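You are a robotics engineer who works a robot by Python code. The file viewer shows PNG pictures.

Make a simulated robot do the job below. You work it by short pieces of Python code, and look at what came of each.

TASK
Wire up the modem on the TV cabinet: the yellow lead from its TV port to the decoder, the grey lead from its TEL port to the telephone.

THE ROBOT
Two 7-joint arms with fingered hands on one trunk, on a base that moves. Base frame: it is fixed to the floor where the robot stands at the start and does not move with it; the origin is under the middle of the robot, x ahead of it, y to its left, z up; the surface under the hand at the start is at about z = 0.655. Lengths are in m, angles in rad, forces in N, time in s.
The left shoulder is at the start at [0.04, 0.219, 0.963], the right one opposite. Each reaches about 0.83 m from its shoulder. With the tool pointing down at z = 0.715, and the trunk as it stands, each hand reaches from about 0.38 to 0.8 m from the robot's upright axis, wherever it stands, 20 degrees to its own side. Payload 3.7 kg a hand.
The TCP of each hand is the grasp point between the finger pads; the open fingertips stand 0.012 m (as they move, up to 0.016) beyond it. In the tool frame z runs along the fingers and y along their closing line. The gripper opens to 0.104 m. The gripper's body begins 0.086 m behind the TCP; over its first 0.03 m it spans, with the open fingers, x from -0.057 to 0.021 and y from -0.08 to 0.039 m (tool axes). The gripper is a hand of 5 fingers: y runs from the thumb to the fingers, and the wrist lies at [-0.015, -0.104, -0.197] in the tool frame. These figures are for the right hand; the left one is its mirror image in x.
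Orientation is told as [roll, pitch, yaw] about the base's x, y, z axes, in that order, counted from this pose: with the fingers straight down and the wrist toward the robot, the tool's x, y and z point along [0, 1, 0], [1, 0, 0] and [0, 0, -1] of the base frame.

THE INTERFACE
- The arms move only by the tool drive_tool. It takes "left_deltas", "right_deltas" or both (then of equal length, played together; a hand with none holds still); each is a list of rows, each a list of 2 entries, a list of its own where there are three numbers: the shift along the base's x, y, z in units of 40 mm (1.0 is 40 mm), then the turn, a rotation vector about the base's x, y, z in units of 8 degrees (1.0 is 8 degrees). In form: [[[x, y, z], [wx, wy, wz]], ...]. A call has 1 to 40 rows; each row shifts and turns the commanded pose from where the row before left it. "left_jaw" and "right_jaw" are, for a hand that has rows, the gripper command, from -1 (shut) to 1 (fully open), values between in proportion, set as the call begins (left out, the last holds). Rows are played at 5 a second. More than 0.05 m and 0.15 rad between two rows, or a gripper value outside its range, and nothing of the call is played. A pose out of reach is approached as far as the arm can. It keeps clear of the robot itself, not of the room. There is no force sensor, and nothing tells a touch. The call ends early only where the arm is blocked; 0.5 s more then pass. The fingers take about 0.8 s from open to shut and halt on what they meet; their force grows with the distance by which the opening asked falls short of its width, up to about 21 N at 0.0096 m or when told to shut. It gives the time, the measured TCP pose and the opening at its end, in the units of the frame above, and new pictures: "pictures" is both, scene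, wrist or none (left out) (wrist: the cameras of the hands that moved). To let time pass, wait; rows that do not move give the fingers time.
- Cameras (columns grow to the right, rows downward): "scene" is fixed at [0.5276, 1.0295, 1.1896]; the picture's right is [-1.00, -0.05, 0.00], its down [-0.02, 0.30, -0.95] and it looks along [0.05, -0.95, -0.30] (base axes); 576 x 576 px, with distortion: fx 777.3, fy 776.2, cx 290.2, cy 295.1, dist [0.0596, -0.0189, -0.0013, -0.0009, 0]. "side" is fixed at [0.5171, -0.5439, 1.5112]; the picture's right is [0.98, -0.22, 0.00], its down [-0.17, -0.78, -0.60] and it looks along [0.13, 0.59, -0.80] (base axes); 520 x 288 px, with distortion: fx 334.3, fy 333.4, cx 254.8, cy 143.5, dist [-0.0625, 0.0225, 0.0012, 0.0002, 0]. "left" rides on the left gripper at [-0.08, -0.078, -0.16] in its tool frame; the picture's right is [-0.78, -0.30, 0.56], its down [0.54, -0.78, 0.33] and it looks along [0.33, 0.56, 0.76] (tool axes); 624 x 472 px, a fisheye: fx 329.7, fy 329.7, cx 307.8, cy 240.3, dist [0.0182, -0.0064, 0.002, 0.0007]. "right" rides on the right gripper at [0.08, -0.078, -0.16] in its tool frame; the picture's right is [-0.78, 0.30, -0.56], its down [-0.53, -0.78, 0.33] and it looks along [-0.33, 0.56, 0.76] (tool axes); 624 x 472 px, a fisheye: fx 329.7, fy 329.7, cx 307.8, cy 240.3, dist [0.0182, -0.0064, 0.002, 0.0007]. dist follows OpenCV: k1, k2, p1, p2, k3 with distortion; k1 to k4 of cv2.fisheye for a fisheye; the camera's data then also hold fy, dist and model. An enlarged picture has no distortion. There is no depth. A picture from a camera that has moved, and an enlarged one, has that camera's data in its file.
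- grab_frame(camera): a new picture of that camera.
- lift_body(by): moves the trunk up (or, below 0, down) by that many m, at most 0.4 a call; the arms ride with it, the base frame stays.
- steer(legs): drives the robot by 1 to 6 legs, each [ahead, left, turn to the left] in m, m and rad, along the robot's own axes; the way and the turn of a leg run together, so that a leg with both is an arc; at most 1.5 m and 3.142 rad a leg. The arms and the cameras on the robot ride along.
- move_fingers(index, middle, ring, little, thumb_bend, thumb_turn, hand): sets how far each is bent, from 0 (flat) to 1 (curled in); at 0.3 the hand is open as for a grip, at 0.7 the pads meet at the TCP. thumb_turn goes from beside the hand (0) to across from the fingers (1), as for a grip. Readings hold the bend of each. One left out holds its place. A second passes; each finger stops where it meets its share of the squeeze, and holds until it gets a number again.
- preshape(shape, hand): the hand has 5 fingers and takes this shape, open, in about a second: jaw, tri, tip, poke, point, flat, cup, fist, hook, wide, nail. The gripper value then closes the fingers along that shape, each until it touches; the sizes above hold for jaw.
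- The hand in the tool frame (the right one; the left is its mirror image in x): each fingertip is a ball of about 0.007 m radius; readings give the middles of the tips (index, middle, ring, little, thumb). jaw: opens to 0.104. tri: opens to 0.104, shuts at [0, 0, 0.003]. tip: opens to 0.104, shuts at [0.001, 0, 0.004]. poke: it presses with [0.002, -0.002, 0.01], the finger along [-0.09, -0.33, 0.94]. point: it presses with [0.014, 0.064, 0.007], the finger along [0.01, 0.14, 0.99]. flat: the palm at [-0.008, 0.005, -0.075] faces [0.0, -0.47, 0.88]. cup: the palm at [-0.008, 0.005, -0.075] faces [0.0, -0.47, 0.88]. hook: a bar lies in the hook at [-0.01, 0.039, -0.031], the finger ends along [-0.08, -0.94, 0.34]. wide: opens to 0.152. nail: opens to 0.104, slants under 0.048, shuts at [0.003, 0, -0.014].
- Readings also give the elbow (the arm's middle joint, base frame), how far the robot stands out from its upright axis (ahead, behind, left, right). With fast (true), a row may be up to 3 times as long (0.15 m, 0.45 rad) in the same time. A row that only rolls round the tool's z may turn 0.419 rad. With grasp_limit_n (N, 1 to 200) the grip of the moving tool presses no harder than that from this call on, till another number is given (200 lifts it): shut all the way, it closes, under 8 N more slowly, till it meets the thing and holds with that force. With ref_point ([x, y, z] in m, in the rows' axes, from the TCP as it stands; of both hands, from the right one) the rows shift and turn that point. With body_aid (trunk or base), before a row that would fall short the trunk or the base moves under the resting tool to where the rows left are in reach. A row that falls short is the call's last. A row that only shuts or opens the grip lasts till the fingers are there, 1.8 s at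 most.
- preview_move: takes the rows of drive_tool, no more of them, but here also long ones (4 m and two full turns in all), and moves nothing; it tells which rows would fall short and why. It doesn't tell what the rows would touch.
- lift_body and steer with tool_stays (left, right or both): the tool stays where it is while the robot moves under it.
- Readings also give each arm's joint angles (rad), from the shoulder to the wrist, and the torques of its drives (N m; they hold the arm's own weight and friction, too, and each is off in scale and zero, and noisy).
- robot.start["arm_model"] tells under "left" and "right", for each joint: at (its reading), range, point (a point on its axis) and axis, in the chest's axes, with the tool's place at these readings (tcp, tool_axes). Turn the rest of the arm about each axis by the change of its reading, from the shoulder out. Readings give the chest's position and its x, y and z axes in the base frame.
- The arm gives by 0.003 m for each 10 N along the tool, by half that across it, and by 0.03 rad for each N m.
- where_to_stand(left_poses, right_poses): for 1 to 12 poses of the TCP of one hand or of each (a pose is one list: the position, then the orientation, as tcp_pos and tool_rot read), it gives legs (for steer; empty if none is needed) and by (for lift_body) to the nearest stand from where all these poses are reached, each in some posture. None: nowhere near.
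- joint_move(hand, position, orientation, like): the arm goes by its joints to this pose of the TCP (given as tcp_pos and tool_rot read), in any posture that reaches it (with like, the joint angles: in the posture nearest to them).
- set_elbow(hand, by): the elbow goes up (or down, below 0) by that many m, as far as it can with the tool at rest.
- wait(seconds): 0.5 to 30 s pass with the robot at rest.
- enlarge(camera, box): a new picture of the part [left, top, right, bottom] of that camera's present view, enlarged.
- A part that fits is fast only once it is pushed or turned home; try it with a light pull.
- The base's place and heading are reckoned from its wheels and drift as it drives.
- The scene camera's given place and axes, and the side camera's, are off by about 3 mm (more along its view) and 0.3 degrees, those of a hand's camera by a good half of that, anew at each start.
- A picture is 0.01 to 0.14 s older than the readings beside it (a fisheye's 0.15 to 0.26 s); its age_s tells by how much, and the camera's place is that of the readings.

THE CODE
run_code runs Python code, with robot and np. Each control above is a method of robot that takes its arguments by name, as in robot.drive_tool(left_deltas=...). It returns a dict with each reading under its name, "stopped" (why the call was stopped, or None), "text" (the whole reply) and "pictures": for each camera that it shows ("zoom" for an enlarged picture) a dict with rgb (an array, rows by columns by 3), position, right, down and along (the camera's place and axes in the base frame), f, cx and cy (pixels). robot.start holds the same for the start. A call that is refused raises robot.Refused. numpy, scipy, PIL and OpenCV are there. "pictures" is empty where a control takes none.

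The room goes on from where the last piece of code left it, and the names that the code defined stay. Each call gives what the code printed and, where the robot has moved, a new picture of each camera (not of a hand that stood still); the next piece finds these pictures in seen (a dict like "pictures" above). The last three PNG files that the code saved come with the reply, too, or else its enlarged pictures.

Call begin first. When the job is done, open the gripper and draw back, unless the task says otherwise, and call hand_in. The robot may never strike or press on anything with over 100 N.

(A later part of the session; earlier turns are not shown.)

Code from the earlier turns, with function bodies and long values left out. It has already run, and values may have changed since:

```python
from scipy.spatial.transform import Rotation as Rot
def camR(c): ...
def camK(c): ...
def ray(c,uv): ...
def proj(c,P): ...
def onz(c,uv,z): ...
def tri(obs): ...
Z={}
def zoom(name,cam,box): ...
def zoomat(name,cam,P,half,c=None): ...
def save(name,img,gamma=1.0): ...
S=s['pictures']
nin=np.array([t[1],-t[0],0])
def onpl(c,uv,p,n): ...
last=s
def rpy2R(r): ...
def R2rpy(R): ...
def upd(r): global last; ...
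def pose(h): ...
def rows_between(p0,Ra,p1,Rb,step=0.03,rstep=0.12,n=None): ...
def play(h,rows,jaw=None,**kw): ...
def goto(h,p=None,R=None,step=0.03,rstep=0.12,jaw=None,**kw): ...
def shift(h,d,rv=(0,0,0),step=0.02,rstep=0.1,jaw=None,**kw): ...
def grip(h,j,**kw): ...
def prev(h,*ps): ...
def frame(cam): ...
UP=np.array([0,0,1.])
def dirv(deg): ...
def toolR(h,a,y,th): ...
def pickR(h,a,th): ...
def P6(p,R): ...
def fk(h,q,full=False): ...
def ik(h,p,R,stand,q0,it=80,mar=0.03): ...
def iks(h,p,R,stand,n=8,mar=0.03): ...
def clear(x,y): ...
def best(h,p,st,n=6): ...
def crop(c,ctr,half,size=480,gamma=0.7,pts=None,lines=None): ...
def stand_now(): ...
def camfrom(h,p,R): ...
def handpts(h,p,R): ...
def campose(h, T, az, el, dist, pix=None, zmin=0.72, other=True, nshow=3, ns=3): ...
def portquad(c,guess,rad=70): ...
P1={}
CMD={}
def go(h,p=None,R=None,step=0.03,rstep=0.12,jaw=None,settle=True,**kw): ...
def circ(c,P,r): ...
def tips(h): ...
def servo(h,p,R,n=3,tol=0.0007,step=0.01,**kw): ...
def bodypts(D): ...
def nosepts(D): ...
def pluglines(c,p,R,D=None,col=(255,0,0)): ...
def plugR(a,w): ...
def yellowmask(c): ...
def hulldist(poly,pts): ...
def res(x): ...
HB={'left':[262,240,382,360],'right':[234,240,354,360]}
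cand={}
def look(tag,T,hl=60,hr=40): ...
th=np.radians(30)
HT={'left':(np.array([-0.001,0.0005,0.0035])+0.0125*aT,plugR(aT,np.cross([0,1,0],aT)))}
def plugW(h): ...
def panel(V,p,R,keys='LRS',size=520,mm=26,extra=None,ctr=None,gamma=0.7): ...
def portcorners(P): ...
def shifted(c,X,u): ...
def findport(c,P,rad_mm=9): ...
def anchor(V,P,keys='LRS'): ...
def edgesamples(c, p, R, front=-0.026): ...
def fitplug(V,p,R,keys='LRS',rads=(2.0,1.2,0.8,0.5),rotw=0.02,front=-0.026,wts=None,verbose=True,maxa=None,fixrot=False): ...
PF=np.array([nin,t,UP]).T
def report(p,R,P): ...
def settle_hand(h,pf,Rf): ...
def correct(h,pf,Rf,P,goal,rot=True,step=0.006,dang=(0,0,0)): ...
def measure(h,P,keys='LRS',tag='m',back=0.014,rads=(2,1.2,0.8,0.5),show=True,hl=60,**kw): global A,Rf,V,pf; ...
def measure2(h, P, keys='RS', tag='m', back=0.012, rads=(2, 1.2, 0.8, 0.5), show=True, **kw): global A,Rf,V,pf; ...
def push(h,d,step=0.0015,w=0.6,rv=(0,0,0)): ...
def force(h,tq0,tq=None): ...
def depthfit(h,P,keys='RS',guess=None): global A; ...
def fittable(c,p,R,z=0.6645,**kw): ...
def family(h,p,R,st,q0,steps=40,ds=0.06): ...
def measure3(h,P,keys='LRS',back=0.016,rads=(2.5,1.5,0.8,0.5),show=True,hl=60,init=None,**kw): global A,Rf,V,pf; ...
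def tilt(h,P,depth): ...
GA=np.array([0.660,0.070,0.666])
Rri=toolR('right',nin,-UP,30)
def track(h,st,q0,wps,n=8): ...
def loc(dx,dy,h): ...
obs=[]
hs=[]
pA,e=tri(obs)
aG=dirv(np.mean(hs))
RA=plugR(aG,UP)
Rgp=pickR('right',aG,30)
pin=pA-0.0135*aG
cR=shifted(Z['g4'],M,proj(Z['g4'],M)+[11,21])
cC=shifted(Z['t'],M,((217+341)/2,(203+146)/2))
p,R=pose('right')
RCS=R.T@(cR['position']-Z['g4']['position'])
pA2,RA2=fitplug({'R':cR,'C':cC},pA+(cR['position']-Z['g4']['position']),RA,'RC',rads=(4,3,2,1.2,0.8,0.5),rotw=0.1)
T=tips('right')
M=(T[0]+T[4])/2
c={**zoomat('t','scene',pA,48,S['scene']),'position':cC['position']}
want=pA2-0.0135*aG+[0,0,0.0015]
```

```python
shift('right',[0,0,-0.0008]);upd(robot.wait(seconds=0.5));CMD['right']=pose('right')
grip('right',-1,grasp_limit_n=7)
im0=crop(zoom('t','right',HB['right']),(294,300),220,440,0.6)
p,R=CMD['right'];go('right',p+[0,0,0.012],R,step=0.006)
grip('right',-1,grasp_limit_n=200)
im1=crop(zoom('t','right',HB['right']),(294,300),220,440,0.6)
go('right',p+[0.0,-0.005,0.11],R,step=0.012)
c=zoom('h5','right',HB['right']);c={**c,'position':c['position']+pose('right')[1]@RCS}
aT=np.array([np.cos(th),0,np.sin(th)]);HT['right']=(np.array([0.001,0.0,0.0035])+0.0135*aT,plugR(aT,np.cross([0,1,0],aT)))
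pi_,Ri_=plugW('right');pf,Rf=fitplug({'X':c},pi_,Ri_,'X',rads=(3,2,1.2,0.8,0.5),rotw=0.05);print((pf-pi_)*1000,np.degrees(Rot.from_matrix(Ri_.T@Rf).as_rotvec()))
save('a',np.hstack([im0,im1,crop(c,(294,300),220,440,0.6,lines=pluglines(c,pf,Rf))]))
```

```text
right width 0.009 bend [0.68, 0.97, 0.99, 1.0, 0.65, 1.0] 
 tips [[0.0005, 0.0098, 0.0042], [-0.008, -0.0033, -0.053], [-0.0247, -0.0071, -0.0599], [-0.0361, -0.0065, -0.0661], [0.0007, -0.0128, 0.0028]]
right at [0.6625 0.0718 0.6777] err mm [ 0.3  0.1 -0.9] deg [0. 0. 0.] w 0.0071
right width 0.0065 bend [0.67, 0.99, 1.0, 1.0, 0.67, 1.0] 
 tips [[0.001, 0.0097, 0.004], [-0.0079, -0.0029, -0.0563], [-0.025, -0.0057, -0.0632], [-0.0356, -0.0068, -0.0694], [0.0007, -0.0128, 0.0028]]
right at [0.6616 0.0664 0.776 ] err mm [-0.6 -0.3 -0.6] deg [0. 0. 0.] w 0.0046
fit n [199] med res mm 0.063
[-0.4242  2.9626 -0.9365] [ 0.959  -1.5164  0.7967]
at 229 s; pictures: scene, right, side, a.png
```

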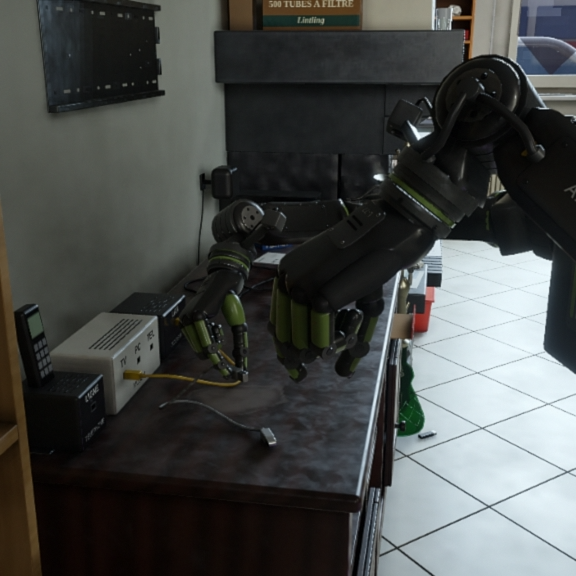

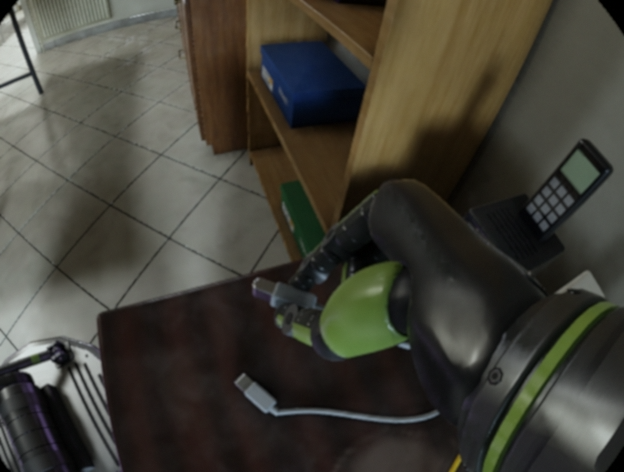

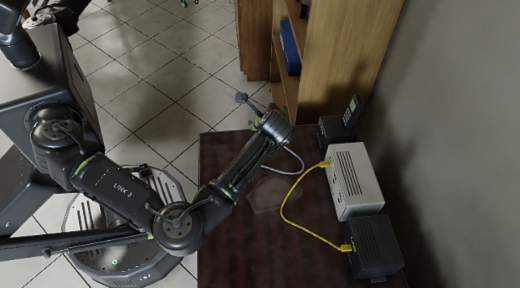

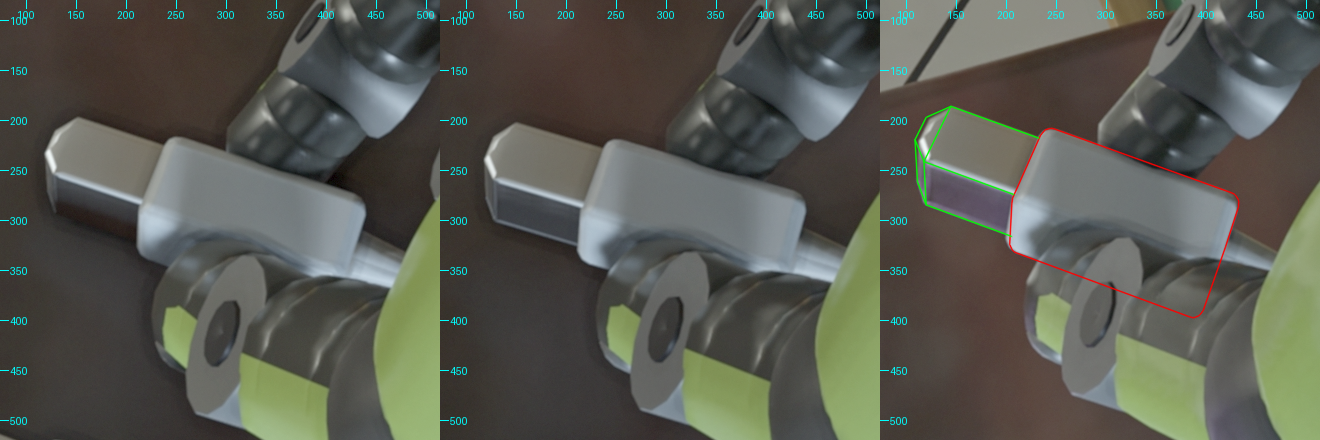

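```python
settle_hand('right',pf,Rf)
w1=np.array([0.69,-0.04,0.79]);Rw1=pickR('right',dirv(75),30);tgt=P1['TEL']-0.085*nin+[0,0,0.07]
rv=Rot.from_matrix(Rri@Rw1.T).as_rotvec();print(np.degrees(np.linalg.norm(rv)))
for f_ in (0.25,0.5,0.75,1): print(handpts('right',w1+(tgt-w1)*f_,Rot.from_rotvec(rv*f_).as_matrix()@Rw1)[[2,3,4,6,7]].round(2).tolist())
tx=prev('right',(w1,Rw1),(tgt,Rri),(P1['TEL']-0.004*nin,Rri));print(tx[:300])
if tx.startswith('every'):
    go('right',w1,Rw1,step=0.015,rstep=0.08,settle=False)
    go('right',tgt,Rri,step=0.015,rstep=0.08)
print(last['right_joint angles'],last['right_elbow'])
save('a',crop(zoom('t','right',HB['right']),(294,300),220,440,0.6))
```

```text
115.73520496124287
[[0.7, -0.15, 0.77], [0.74, -0.13, 0.83], [0.69, -0.17, 0.8], [0.59, -0.18, 0.95], [0.67, -0.11, 0.97]]
[[0.69, -0.17, 0.74], [0.74, -0.19, 0.8], [0.68, -0.2, 0.77], [0.61, -0.23, 0.93], [0.7, -0.2, 0.95]]
[[0.68, -0.18, 0.73], [0.73, -0.22, 0.76], [0.67, -0.21, 0.75], [0.61, -0.28, 0.91], [0.72, -0.29, 0.91]]
[[0.68, -0.18, 0.74], [0.72, -0.24, 0.74], [0.66, -0.21, 0.75], [0.62, -0.32, 0.88], [0.71, -0.35, 0.85]]
every row is in reach
right fingertips at the last pose, as now bent (base frame): [[0.832, -0.186, 0.697], [0.786, -0.229, 0.708], [0.768, -0.224, 0.711], [0.755, -0.221, 0.712], [0.831, -0.186, 0.718]]
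right at [ 0.6889 -0.0406  0.7901] err mm [-1.1 -0.6  0.1] deg [ 0.06 -0.08  0.16] w 0.0062
right at [ 0.747  -0.1783  0.7787] err mm [ 0.3 -1.7  1.8] deg [ 0.04 -0.02  0.06] w 0.0063
[1.009, 1.447, -1.203, 1.372, 2.412, -0.827, 1.932] [0.3301, -0.3479, 0.9431]
at 240 s; pictures: scene, right, side, a.png
```

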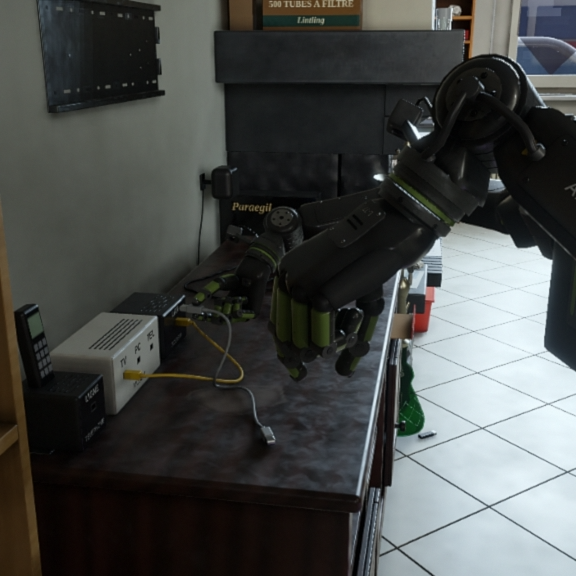

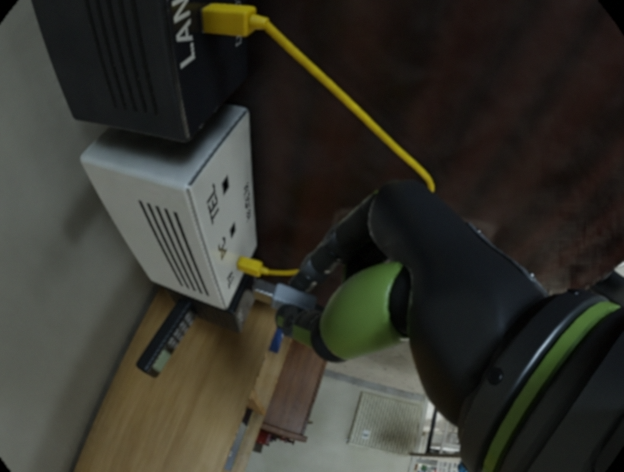

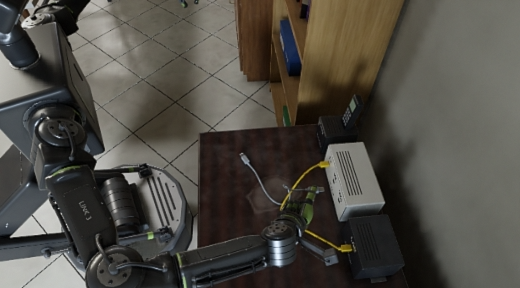

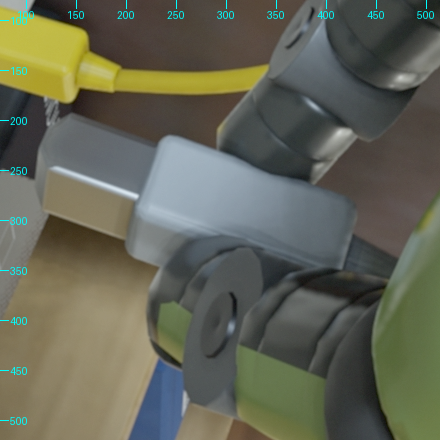

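```python
T=P1['TEL']-0.012*nin
for az,el,d in [(150,50,0.42),(165,55,0.44)]:
    print(az,el,d);cand[az]=campose('left',T,az,el,d,zmin=0.83,ns=1,nshow=4)
print(last['left_joint angles'])
```

```text
150 50 0.42
165 55 0.44
[1.642, 0.937, -1.023, 1.962, 1.316, -1.696, 1.08]
at 240 s; pictures: none, as the robot has not moved
```

```python
for az,el,d in [(145,42,0.50),(155,45,0.54),(140,40,0.46)]:
    print(az,el,d);cand[az]=campose('left',T,az,el,d,zmin=0.82,ns=2,nshow=3)
```

```text
145 42 0.5
3.28 [0.5927 0.0319 0.8621] [-0.2718  0.0384 -0.3782] q [ 1.55 -0.11 -1.26  1.4   1.17 -1.31  0.99] elb [0.43 0.39 0.97] gap 0.21 (356, 120)
3.41 [0.5668 0.0079 0.8539] [-0.5165  0.1251 -0.1635] q [ 1.47 -0.09 -1.26  1.53  1.1  -1.28  1.4 ] elb [0.43 0.4  0.94] gap 0.21 (356, 120)
3.61 [0.62   0.0275 0.8766] [-0.4076 -0.1589 -0.0823] q [ 1.53 -0.07 -1.31  1.55  0.84 -1.25  1.43] elb [0.43 0.4  0.96] gap 0.21 (426, 190)
155 45 0.54
3.06 [ 0.533  -0.0103  0.9031] [-0.3339  0.1096 -0.1337] q [ 1.5  -0.3  -1.07  1.48  0.97 -1.66  1.36] elb [0.42 0.33 0.95] gap 0.23 (356, 120)
3.11 [ 0.533  -0.0103  0.9031] [-0.3339  0.1096 -0.1337] q [ 1.67 -0.23 -1.24  1.48  1.17 -1.49  1.45] elb [0.42 0.36 1.  ] gap 0.23 (356, 120)
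3.17 [0.5582 0.0121 0.9166] [-0.0912  0.0631 -0.3607] q [ 1.75 -0.25 -1.24  1.34  1.22 -1.51  1.02] elb [0.42 0.35 1.03] gap 0.22 (356, 120)
140 40 0.46
3.97 [0.6707 0.0312 0.8496] [-0.3037 -0.2484 -0.3046] q [ 1.47 -0.08 -1.32  1.35  0.87 -1.02  1.04] elb [0.42 0.4  0.94] gap 0.19 (426, 190)
4.0 [0.6707 0.0312 0.8496] [-0.3037 -0.2484 -0.3046] q [ 1.44 -0.09 -1.28  1.35  0.85 -1.04  1.01] elb [0.42 0.4  0.93] gap 0.19 (426, 190)
4.09 [0.6458 0.0226 0.8335] [-0.5379 -0.1134 -0.0365] q [ 1.4  -0.06 -1.32  1.47  0.78 -1.1   1.46] elb [0.42 0.41 0.92] gap 0.2 (426, 190)
at 240 s; pictures: none, as the robot has not moved
```

```python
_,pL,RL,*_=cand[145][0];pL=pL+[0,0,0.015]
tx=prev('left',(pL,RL));print(tx[:200])
if tx.startswith('every'): go('left',pL,RL,step=0.025)
print(last['left_joint angles'],last['left_elbow'])
go('right',P1['TEL']-0.058*nin+[0,0,0.03],Rri,step=0.012,settle=False)
go('right',P1['TEL']-0.052*nin+[0,0,0.005],Rri,step=0.006)
print(last['right_joint angles'],last['right_elbow'],last['right_joint torques'])
V=look('i3',P1['TEL']-0.026*nin,40,75)
save('a',np.hstack([crop(V['L'],(312,312),312,520),crop(V['R'],(312,312),312,520),crop(V['C'],(288,288),288,520)]));save('b',V['S'],0.7)
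```

```text
every row is in reach
left fingertips at the last pose, as now bent (base frame): [[0.609, 0.026, 0.872], [0.598, 0.054, 0.92], [0.602, 0.071, 0.923], [0.604, 0.083, 0.926], [0.574, 0.04, 0.874]]
left at [0.5937 0.0351 0.877 ] err mm [ 1.   3.2 -0.1] deg [0.15 0.1  0.12] w 0.024
[1.646, -0.082, -1.304, 1.407, 1.267, -1.272, 1.004] [0.4294, 0.4032, 0.9891]
right at [ 0.7748 -0.1819  0.7366] err mm [ 1.3 -1.8 -0.3] deg [ 0.19 -0.11  0.  ] w 0.0063
right at [ 0.7814 -0.1826  0.7121] err mm [ 1.9 -1.7  0.2] deg [ 0.1  -0.04  0.06] w 0.0053
[0.948, 1.265, -1.22, 1.108, 2.487, -0.84, 1.747] [0.3668, -0.3187, 0.9078] [11.13, 7.23, 6.33, 0.19, 0.66, 0.13, 0.13]
at 248 s; pictures: scene, right, left, side, a.png, b.png
```

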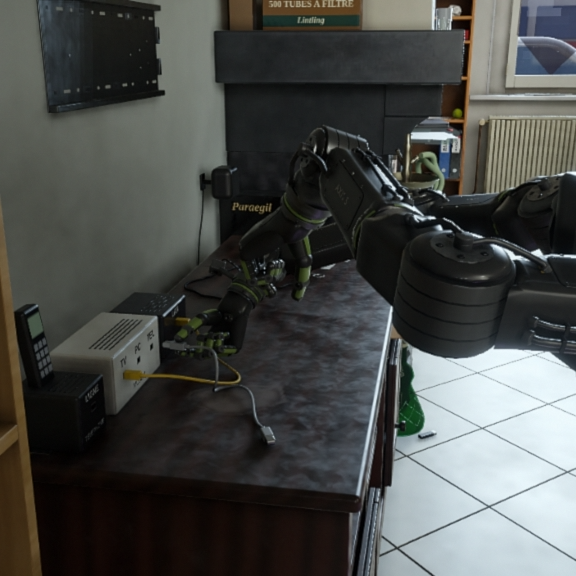

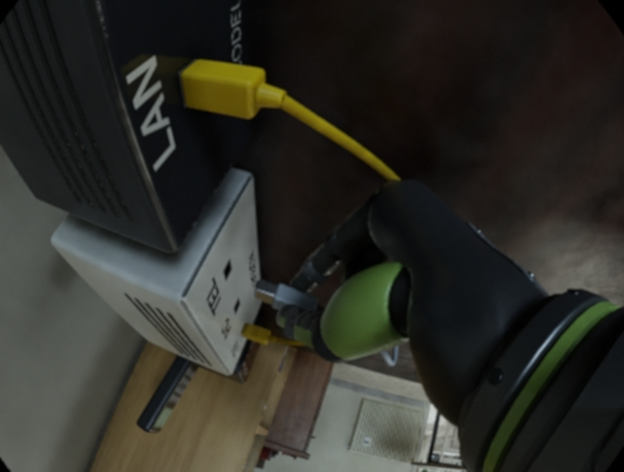

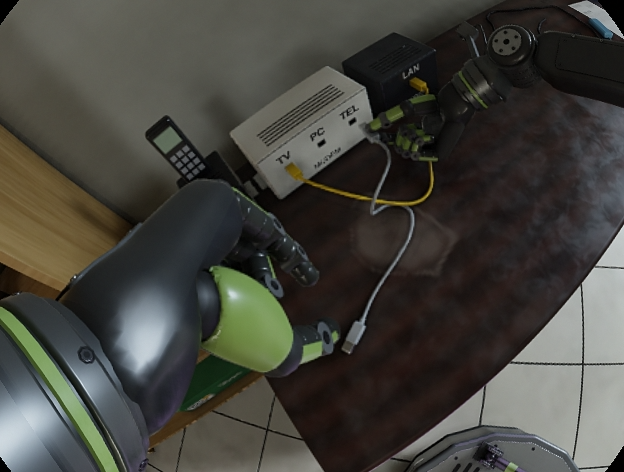

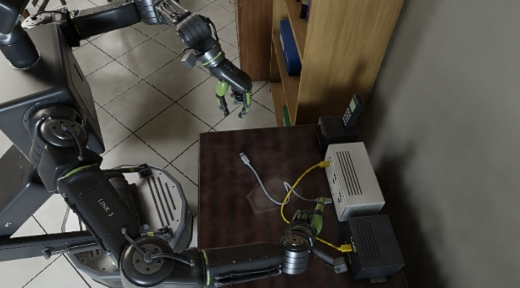

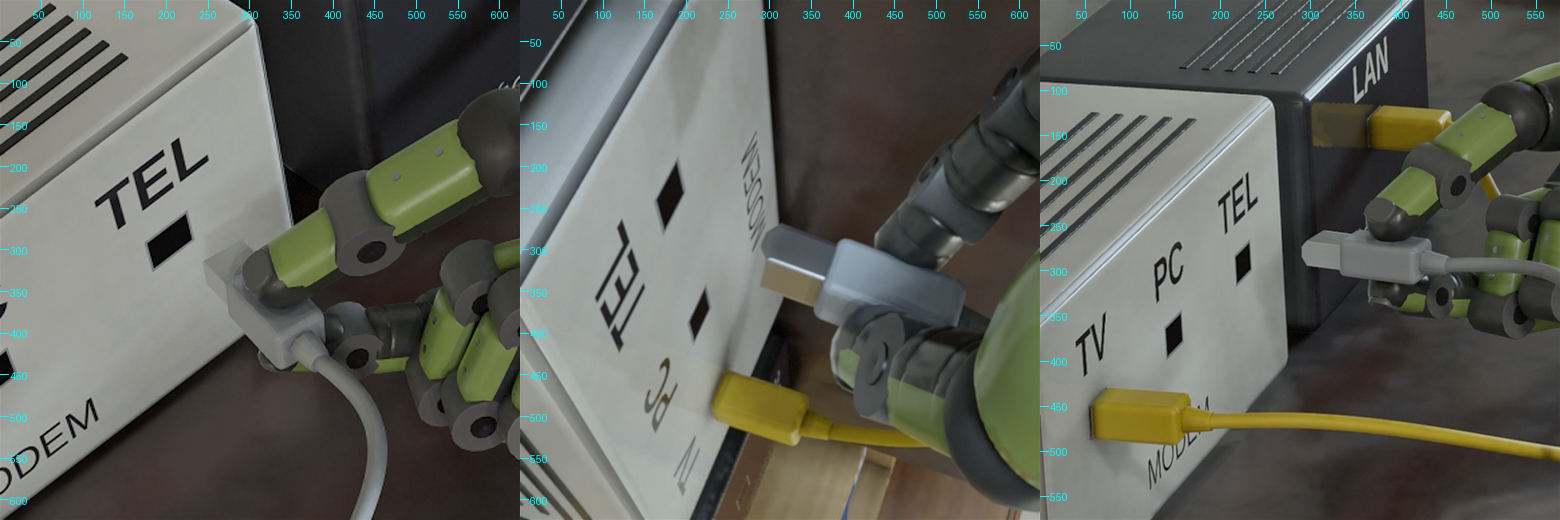

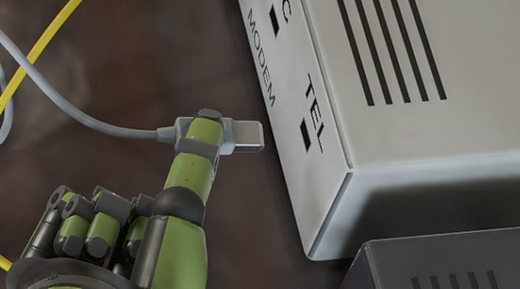

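```python
A=anchor(V,P1['TEL'],'LRSC')
p,R=plugW('right');p=p+(A['R']['position']-V['R']['position'])-pose('right')[1]@RCS
pf,Rf=fitplug(A,p,R,'LRSC',rads=(4,3,2,1.2,0.8,0.5));report(pf,Rf,P1['TEL'])
save('a',panel(A,pf,Rf,'LRSC',size=400))
save('b',np.hstack([crop(A[k],proj(A[k],P1['TEL']),hf,260,lines=[(proj(A[k],portcorners(P1['TEL'])),(255,0,0))]) for k,hf in zip('LRSC',(50,55,25,35))]))
```

```text
L port px [203.4 289.4] score 7.3 cam shift mm [-2.  -4.9  1.2]
R port px [180.2 235.4] score 6.5 cam shift mm [0.7 0.4 1.7]
S port px [305.  134.7] score 5.2 cam shift mm [ 3.8 -2.   0.5]
C port px [224.6 290.6] score 6.1 cam shift mm [6.5 0.5 2.6]
fit n [151, 171, 220, 189] med res mm 0.099
tip [in,left,up] mm [-21.1   -2.47   6.04]  roll,pitch(down+),yaw(left+) deg [ 3.2 -1.2 -7. ]
at 248 s; pictures: a.png, b.png
```

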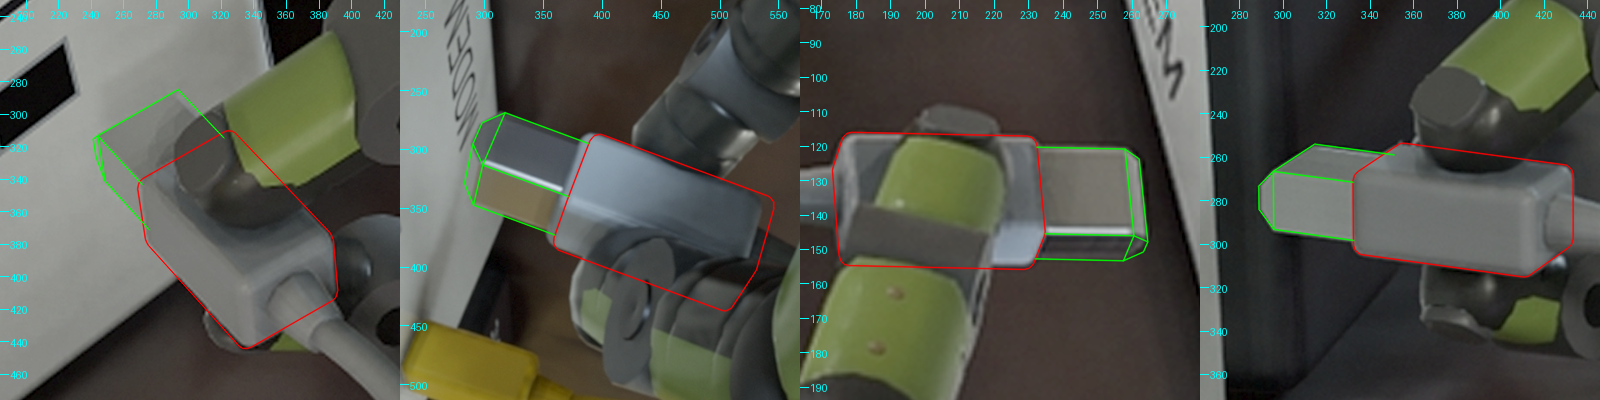

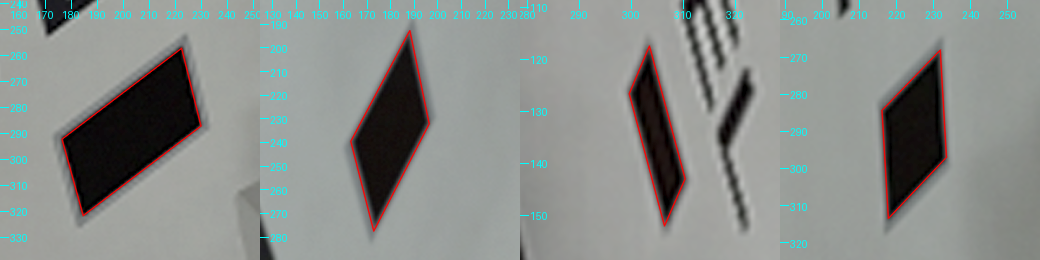

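```python
ANC={k:A[k]['position'].copy() for k in 'LSC'}
settle_hand('right',pf,Rf)
correct('right',pf,Rf,P1['TEL'],(-7,0,0),dang=(0,0,-1.5));measure3('right',P1['TEL'],'LRSC',show=False,rads=(3,2,1.2,0.8,0.5))
p_,R_=fitplug(A,pf,Rf,'LSC',rads=(0.8,0.5));report(p_,R_,P1['TEL'])
save('a',panel(A,pf,Rf,'LRSC',size=400,extra=lambda c:[(proj(c,portcorners(P1['TEL'])),(0,128,255))],ctr=pf+0.002*Rf[:,0]))
print(last['right_joint torques'])
```

```text
moved [14.13 -0.3  -5.42] read [13.91 -0.71 -6.1 ]
R port px [217.  241.6] score 4.7 cam shift mm [1.7 0.3 1.6]
fit n [158, 190, 213, 180] med res mm 0.079
tip [in,left,up] mm [-6.77 -1.46 -0.16]  roll,pitch(down+),yaw(left+) deg [ 0.4 -0.6 -3.2]
fit n [157, 215, 180] med res mm 0.079
tip [in,left,up] mm [-6.82 -1.43 -0.13]  roll,pitch(down+),yaw(left+) deg [ 0.6 -0.7 -3.1]
[12.31, 6.28, 5.75, 0.11, 0.71, 0.12, 0.1]
at 250 s; pictures: scene, right, side, a.png
```

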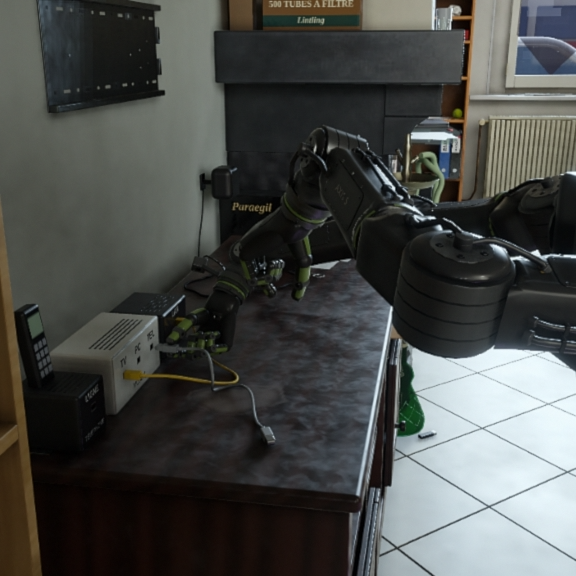

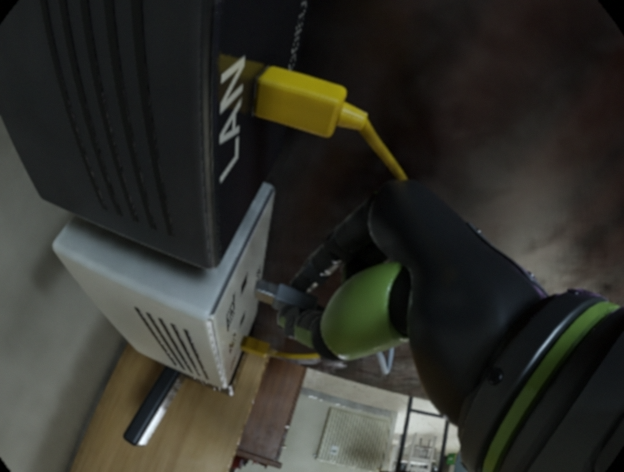

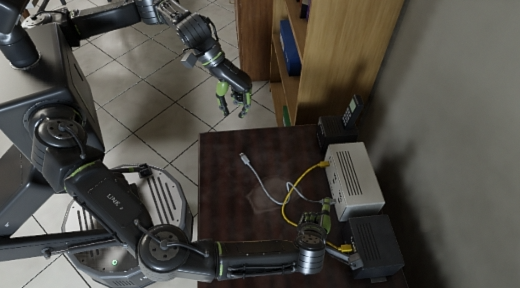

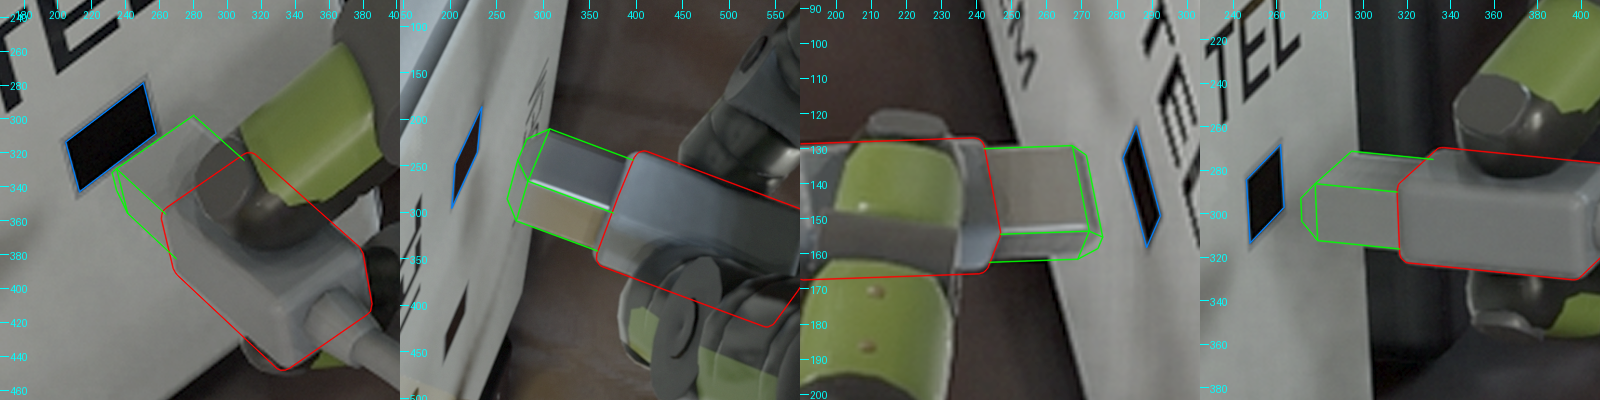

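```python
correct('right',pf,Rf,P1['TEL'],(-2,0.1,0.2),rot=False)
e,_=measure2('right',P1['TEL'],'LSC',init=(pf+PF@np.array([4.8,1.5,0.3])/1000,Rf),show=False)
TQ0=np.array(last['right_joint torques']);print(TQ0)
push('right',[0.3,round(0.1-e[1]*1000,2),round(0.3-e[2]*1000,2)])
e,_=measure2('right',P1['TEL'],'LSC',show=False)
push('right',[4.5,round(-0.5*e[1]*1000,2),0.2]);print('F',force('right',TQ0))
measure2('right',P1['TEL'],'LSC',init=(pf+0.004*nin,Rf),maxa=0.007,rads=(2.5,1.5,0.8,0.5));
```

```text
moved [4.77 1.56 0.36] read [3.93 0.82 0.1 ]
fit n [160, 209, 180] med res mm 0.089
tip [in,left,up] mm [-3.05  0.38  0.18]  roll,pitch(down+),yaw(left+) deg [ 0.6 -1.1 -3.1]
[12.5   5.95  5.67  0.28  0.73  0.11  0.08]
push [0.3, np.float64(-0.28), np.float64(0.12)] read [1.17 1.87 1.6 ] tq [12.73, 5.71, 5.65, 0.32, 0.73, 0.13, 0.09] tips [[0.0015, 0.0092, 0.0036], [0.0005, -0.0132, 0.0028]]
fit n [160, 213, 181] med res mm 0.077
tip [in,left,up] mm [-2.    0.72  1.81]  roll,pitch(down+),yaw(left+) deg [ 0.7 -1.4 -3.5]
push [4.5, np.float64(-0.36), 0.2] read [ 4.82 -2.19  0.  ] tq [13.4, 5.95, 5.89, 0.3, 0.88, 0.17, 0.08] tips [[0.001, 0.0088, 0.005], [0.0007, -0.0115, 0.0038]]
F [0.3 0.1 0.8]
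fit n [103, 133, 131] med res mm 0.073
tip [in,left,up] mm [ 2.19 -0.47  0.  ]  roll,pitch(down+),yaw(left+) deg [ 1.   0.7 -4.3]
at 255 s; pictures: scene, right, side, a.png
```

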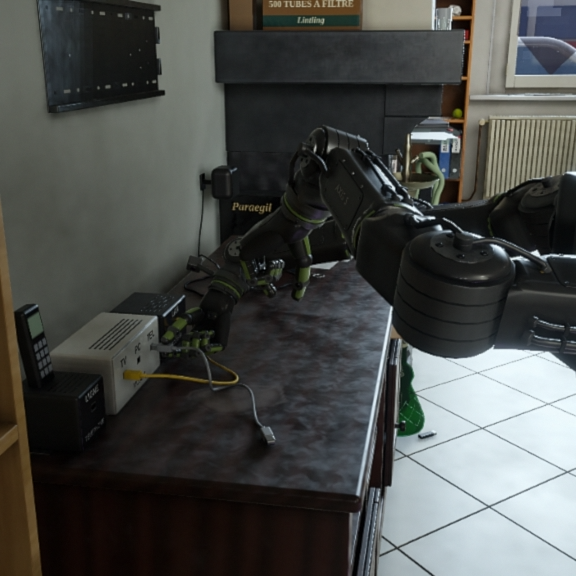

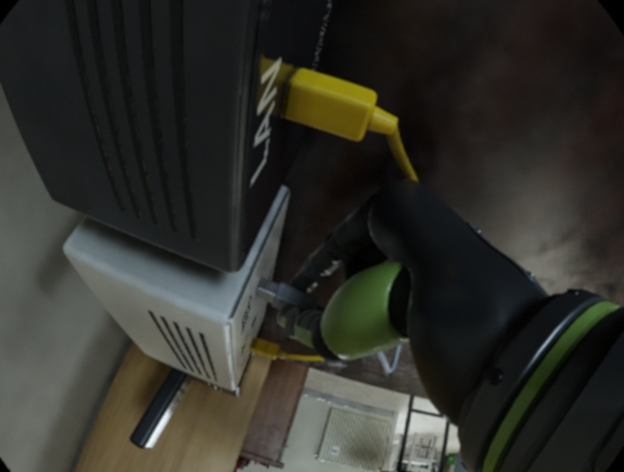

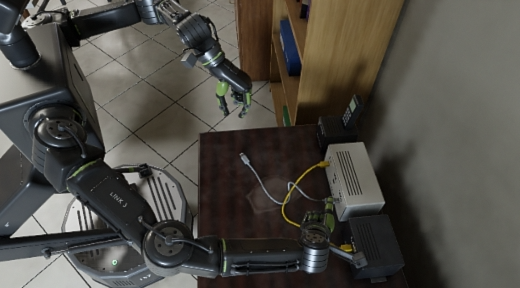

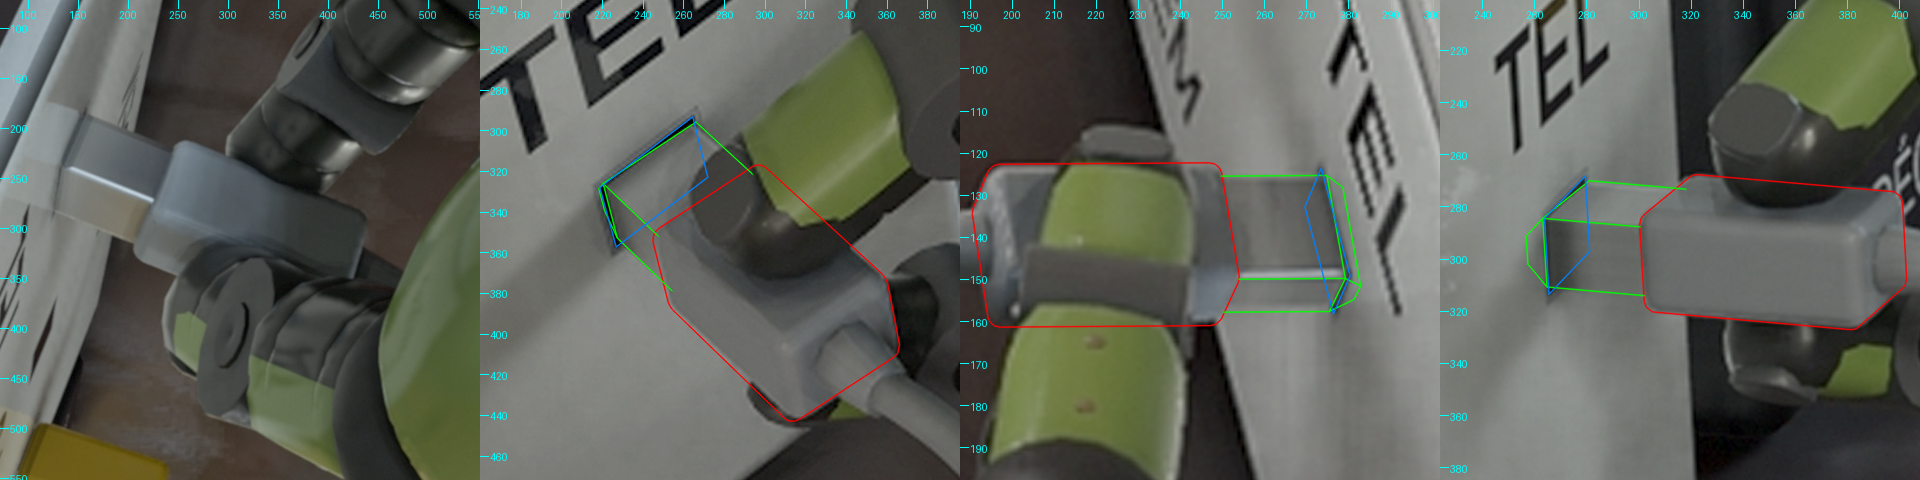

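```python
push('right',[3,-0.5,0]);print('F',force('right',TQ0))
measure2('right',P1['TEL'],'LSC',init=(pf+0.0025*nin,Rf),maxa=0.005,rads=(2.5,1.5,0.8,0.5),show=False)
push('right',[3,-0.8,0]);print('F',force('right',TQ0))
measure2('right',P1['TEL'],'LSC',init=(pf+0.0018*nin,Rf),maxa=0.004,rads=(2.5,1.5,0.8,0.5),show=False)
push('right',[3,0,0.3]);print('F',force('right',TQ0))
measure2('right',P1['TEL'],'LSC',init=(pf+0.001*nin,Rf),maxa=0.003,rads=(2.0,1.5,0.8,0.5),show=False)
save('a',panel(A,pf,Rf,'LSC',size=420,ctr=pf-0.004*Rf[:,0]))
```

```text
push [3, -0.5, 0] read [ 2.16  0.48 -0.4 ] tq [14.44, 5.55, 6.2, -0.14, 1.03, 0.66, 0.14] tips [[0.001, 0.0088, 0.005], [0.0, -0.0113, 0.0028]]
F [3.  0.5 0.9]
fit n [96, 119, 122] med res mm 0.084
tip [in,left,up] mm [ 4.09 -0.53 -0.04]  roll,pitch(down+),yaw(left+) deg [ 1.1  0.9 -3.6]
push [3, -0.8, 0] read [ 3.38 -0.37  0.  ] tq [14.76, 5.85, 6.13, 0.22, 1.02, 0.67, 0.12] tips [[0.001, 0.0088, 0.005], [0.0, -0.0113, 0.0028]]
F [2.8 0.4 1.1]
fit n [91, 117, 111] med res mm 0.09
tip [in,left,up] mm [ 6.72 -0.66  0.08]  roll,pitch(down+),yaw(left+) deg [ 0.3  0.2 -3.3]
push [3, 0, 0.3] read [-0.12 -0.62 -0.7 ] tq [15.81, 5.37, 6.45, -0.3, 1.2, 1.19, 0.19] tips [[0.001, 0.0088, 0.005], [-0.0005, -0.0113, 0.0033]]
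F [5.7 0.8 1.1]
fit n [79, 106, 106] med res mm 0.114
tip [in,left,up] mm [ 7.67 -0.56  0.68]  roll,pitch(down+),yaw(left+) deg [-3.1 -2.  -1.5]
at 260 s; pictures: scene, right, side, a.png
```

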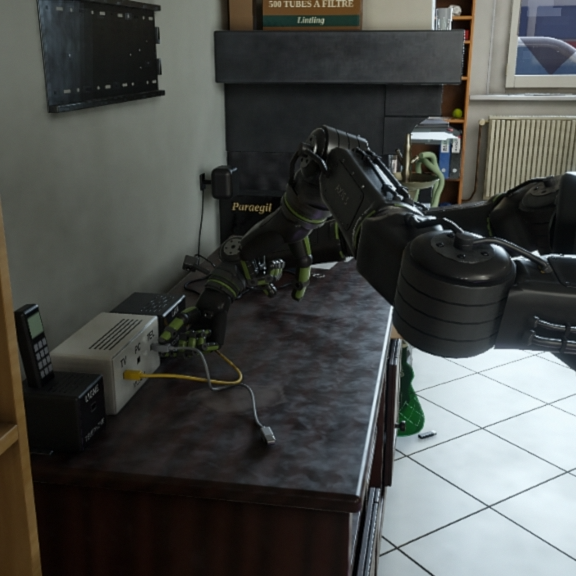

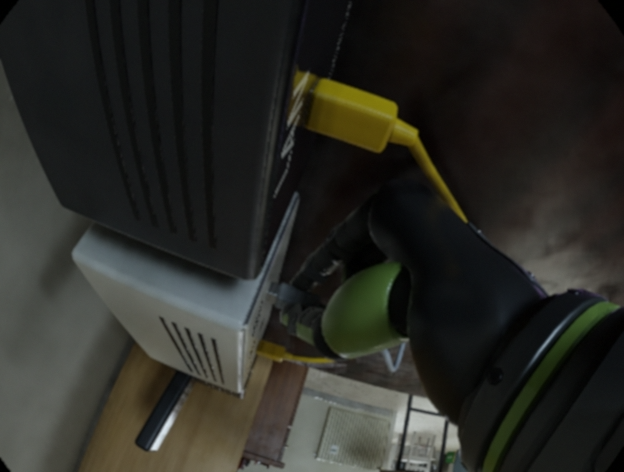

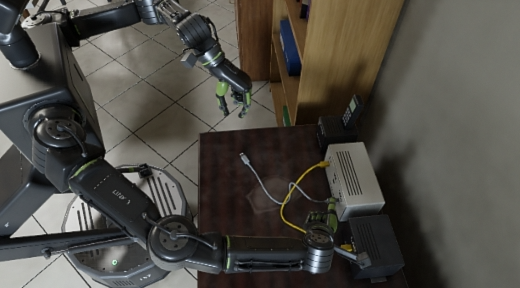

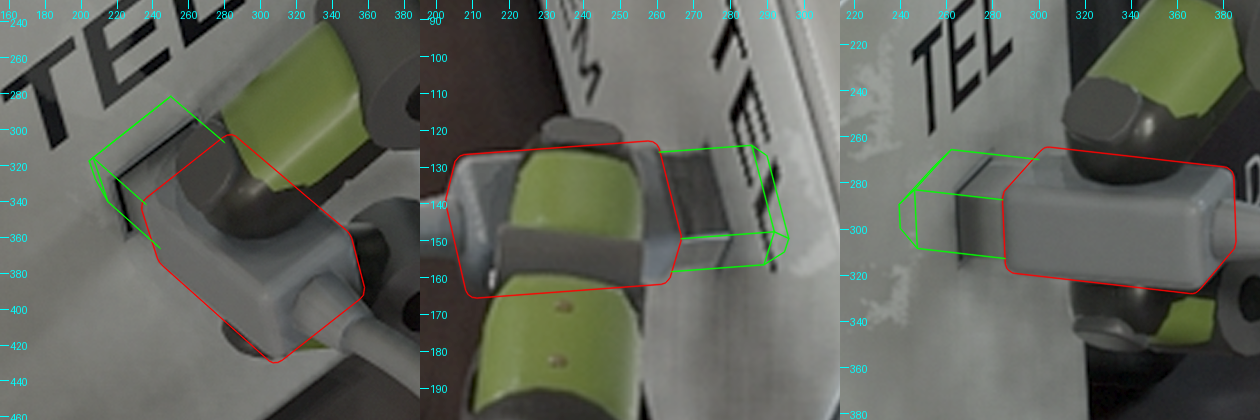

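```python
ims=[]
for d in ([3,0,0.6],[2.5,0,0.5],[2.5,0,0.2]):
    push('right',d,step=0.001);F=force('right',TQ0);dp=depthfit('right',P1['TEL'],'SC');print('F',F,'depth',dp)
    ims.append(crop(A['C'],proj(A['C'],P1['TEL']-0.012*nin),80,400,0.7))
    if F[0]>15: break
save('a',np.hstack(ims));save('b',crop(zoom('own','right',HB['right']),(280,290),200,420,0.6))
```

```text
push [3, 0, 0.6] read [ 3.25 -1.69 -1.2 ] tq [16.95, 5.09, 7.08, -0.46, 1.4, 1.89, 0.31] tips [[0.0008, 0.0098, 0.0049], [-0.002, -0.0117, 0.0028]]
F [9.4 1.2 1.2] depth [np.float64(9.2), np.float64(13.8)]
push [2.5, 0, 0.5] read [1.94 2.17 1.4 ] tq [18.12, 4.73, 7.48, -0.32, 1.62, 2.3, 0.35] tips [[0.0008, 0.0098, 0.0049], [-0.0006, -0.0101, 0.003]]
F [11.7  1.8  1.7] depth [np.float64(10.1), np.float64(13.8)]
push [2.5, 0, 0.2] read [ 2.88 -0.43 -0.3 ] tq [17.06, 4.82, 6.71, -0.35, 1.38, 1.9, 0.33] tips [[0.0008, 0.0098, 0.0049], [-0.0014, -0.0111, 0.0027]]
F [9.8 1.5 0.7] depth [np.float64(13.4), np.float64(13.2)]
at 264 s; pictures: scene, right, side, a.png, b.png
```

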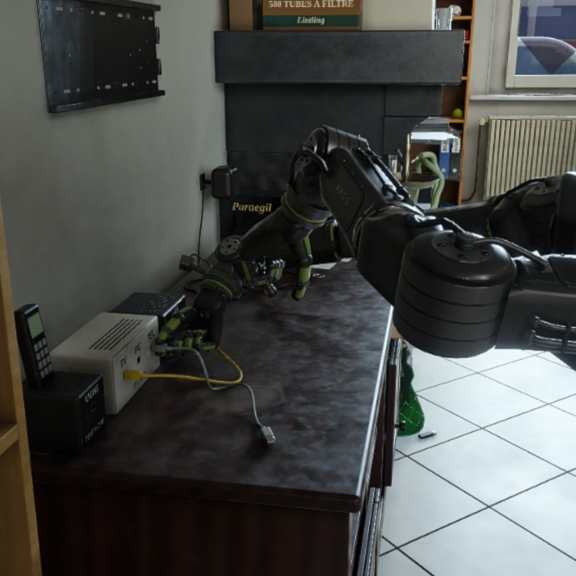

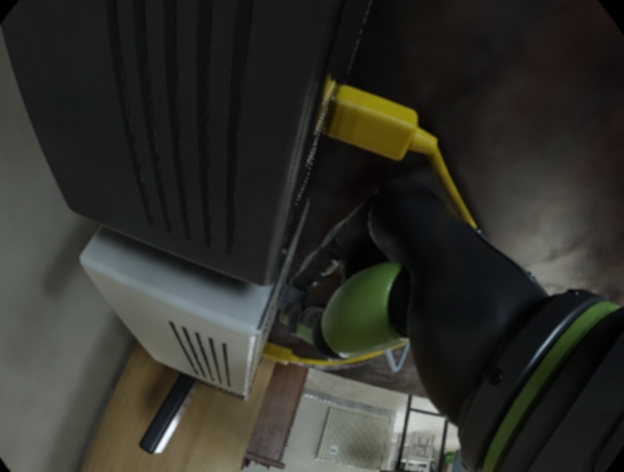

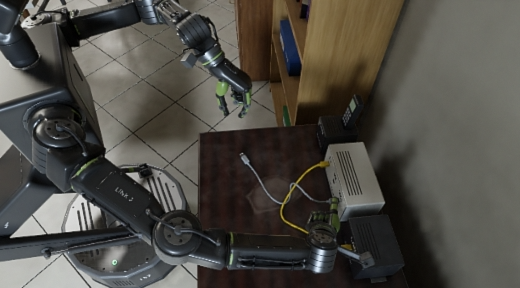

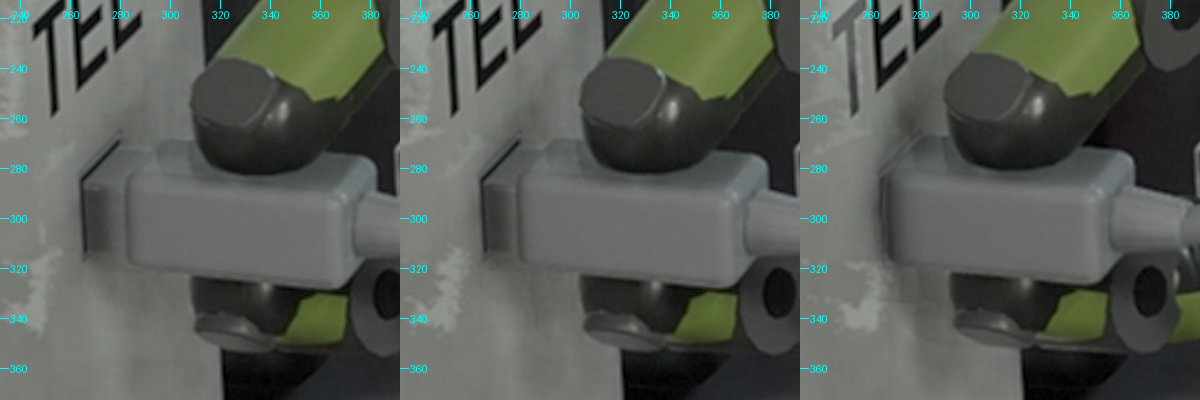

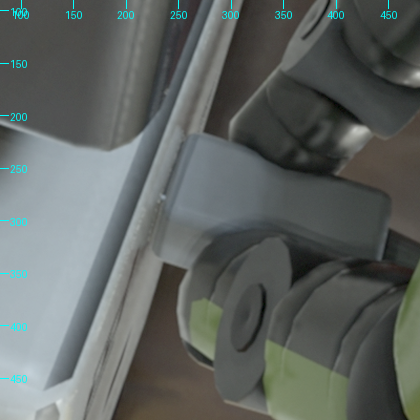

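```python
ims=[]
for d in ([2.5,0,0],[-7,0,-0.5],[-4.5,0,-0.3],[10.5,0,0.5],[-6,0,-0.3]):
    push('right',d,step=0.0015);F=force('right',TQ0);dp=depthfit('right',P1['TEL'],'SC');print('F',F,'depth',dp)
    ims.append(crop(A['C'],proj(A['C'],P1['TEL']-0.008*nin),60,300,0.7))
save('a',np.hstack(ims))
```

```text
push [2.5, 0, 0] read [ 0.74 -1.01  0.4 ] tq [18.11, 4.83, 7.17, -0.93, 1.52, 2.75, 0.45] tips [[0.0008, 0.0098, 0.0049], [-0.0014, -0.0111, 0.0027]]
F [14.   1.3  0.6] depth [np.float64(13.7), np.float64(13.5)]
push [-7, 0, -0.5] read [-3.93  1.5   1.  ] tq [15.17, 5.17, 6.02, 1.2, 1.31, -0.08, 0.02] tips [[0.0008, 0.0098, 0.0049], [0.0011, -0.0106, 0.003]]
F [-0.5  1.7  2.7] depth [np.float64(13.5), np.float64(13.6)]
push [-4.5, 0, -0.3] read [-0.5   0.74 -1.  ] tq [12.95, 5.19, 5.18, 0.86, 0.89, -0.95, -0.11] tips [[0.0017, 0.01, 0.0055], [0.0014, -0.0112, 0.0026]]
F [-4.9  1.   1.5] depth [np.float64(13.1), np.float64(14.0)]
push [10.5, 0, 0.5] read [ 3.37 -1.88 -0.3 ] tq [18.34, 4.48, 7.13, 0.02, 1.65, 2.22, 0.34] tips [[0.0008, 0.0105, 0.0059], [-0.0012, -0.0097, 0.0025]]
F [11.5  2.3  1.6] depth [np.float64(13.7), np.float64(13.5)]
push [-6, 0, -0.3] read [-1.86  0.36  1.5 ] tq [15.64, 5.21, 6.0, 1.26, 1.34, -0.15, 0.0] tips [[0.0008, 0.0105, 0.0059], [0.0004, -0.011, 0.0026]]
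F [-0.9  1.7  3.1] depth [np.float64(13.5), np.float64(13.8)]
at 273 s; pictures: scene, right, side, a.png
```

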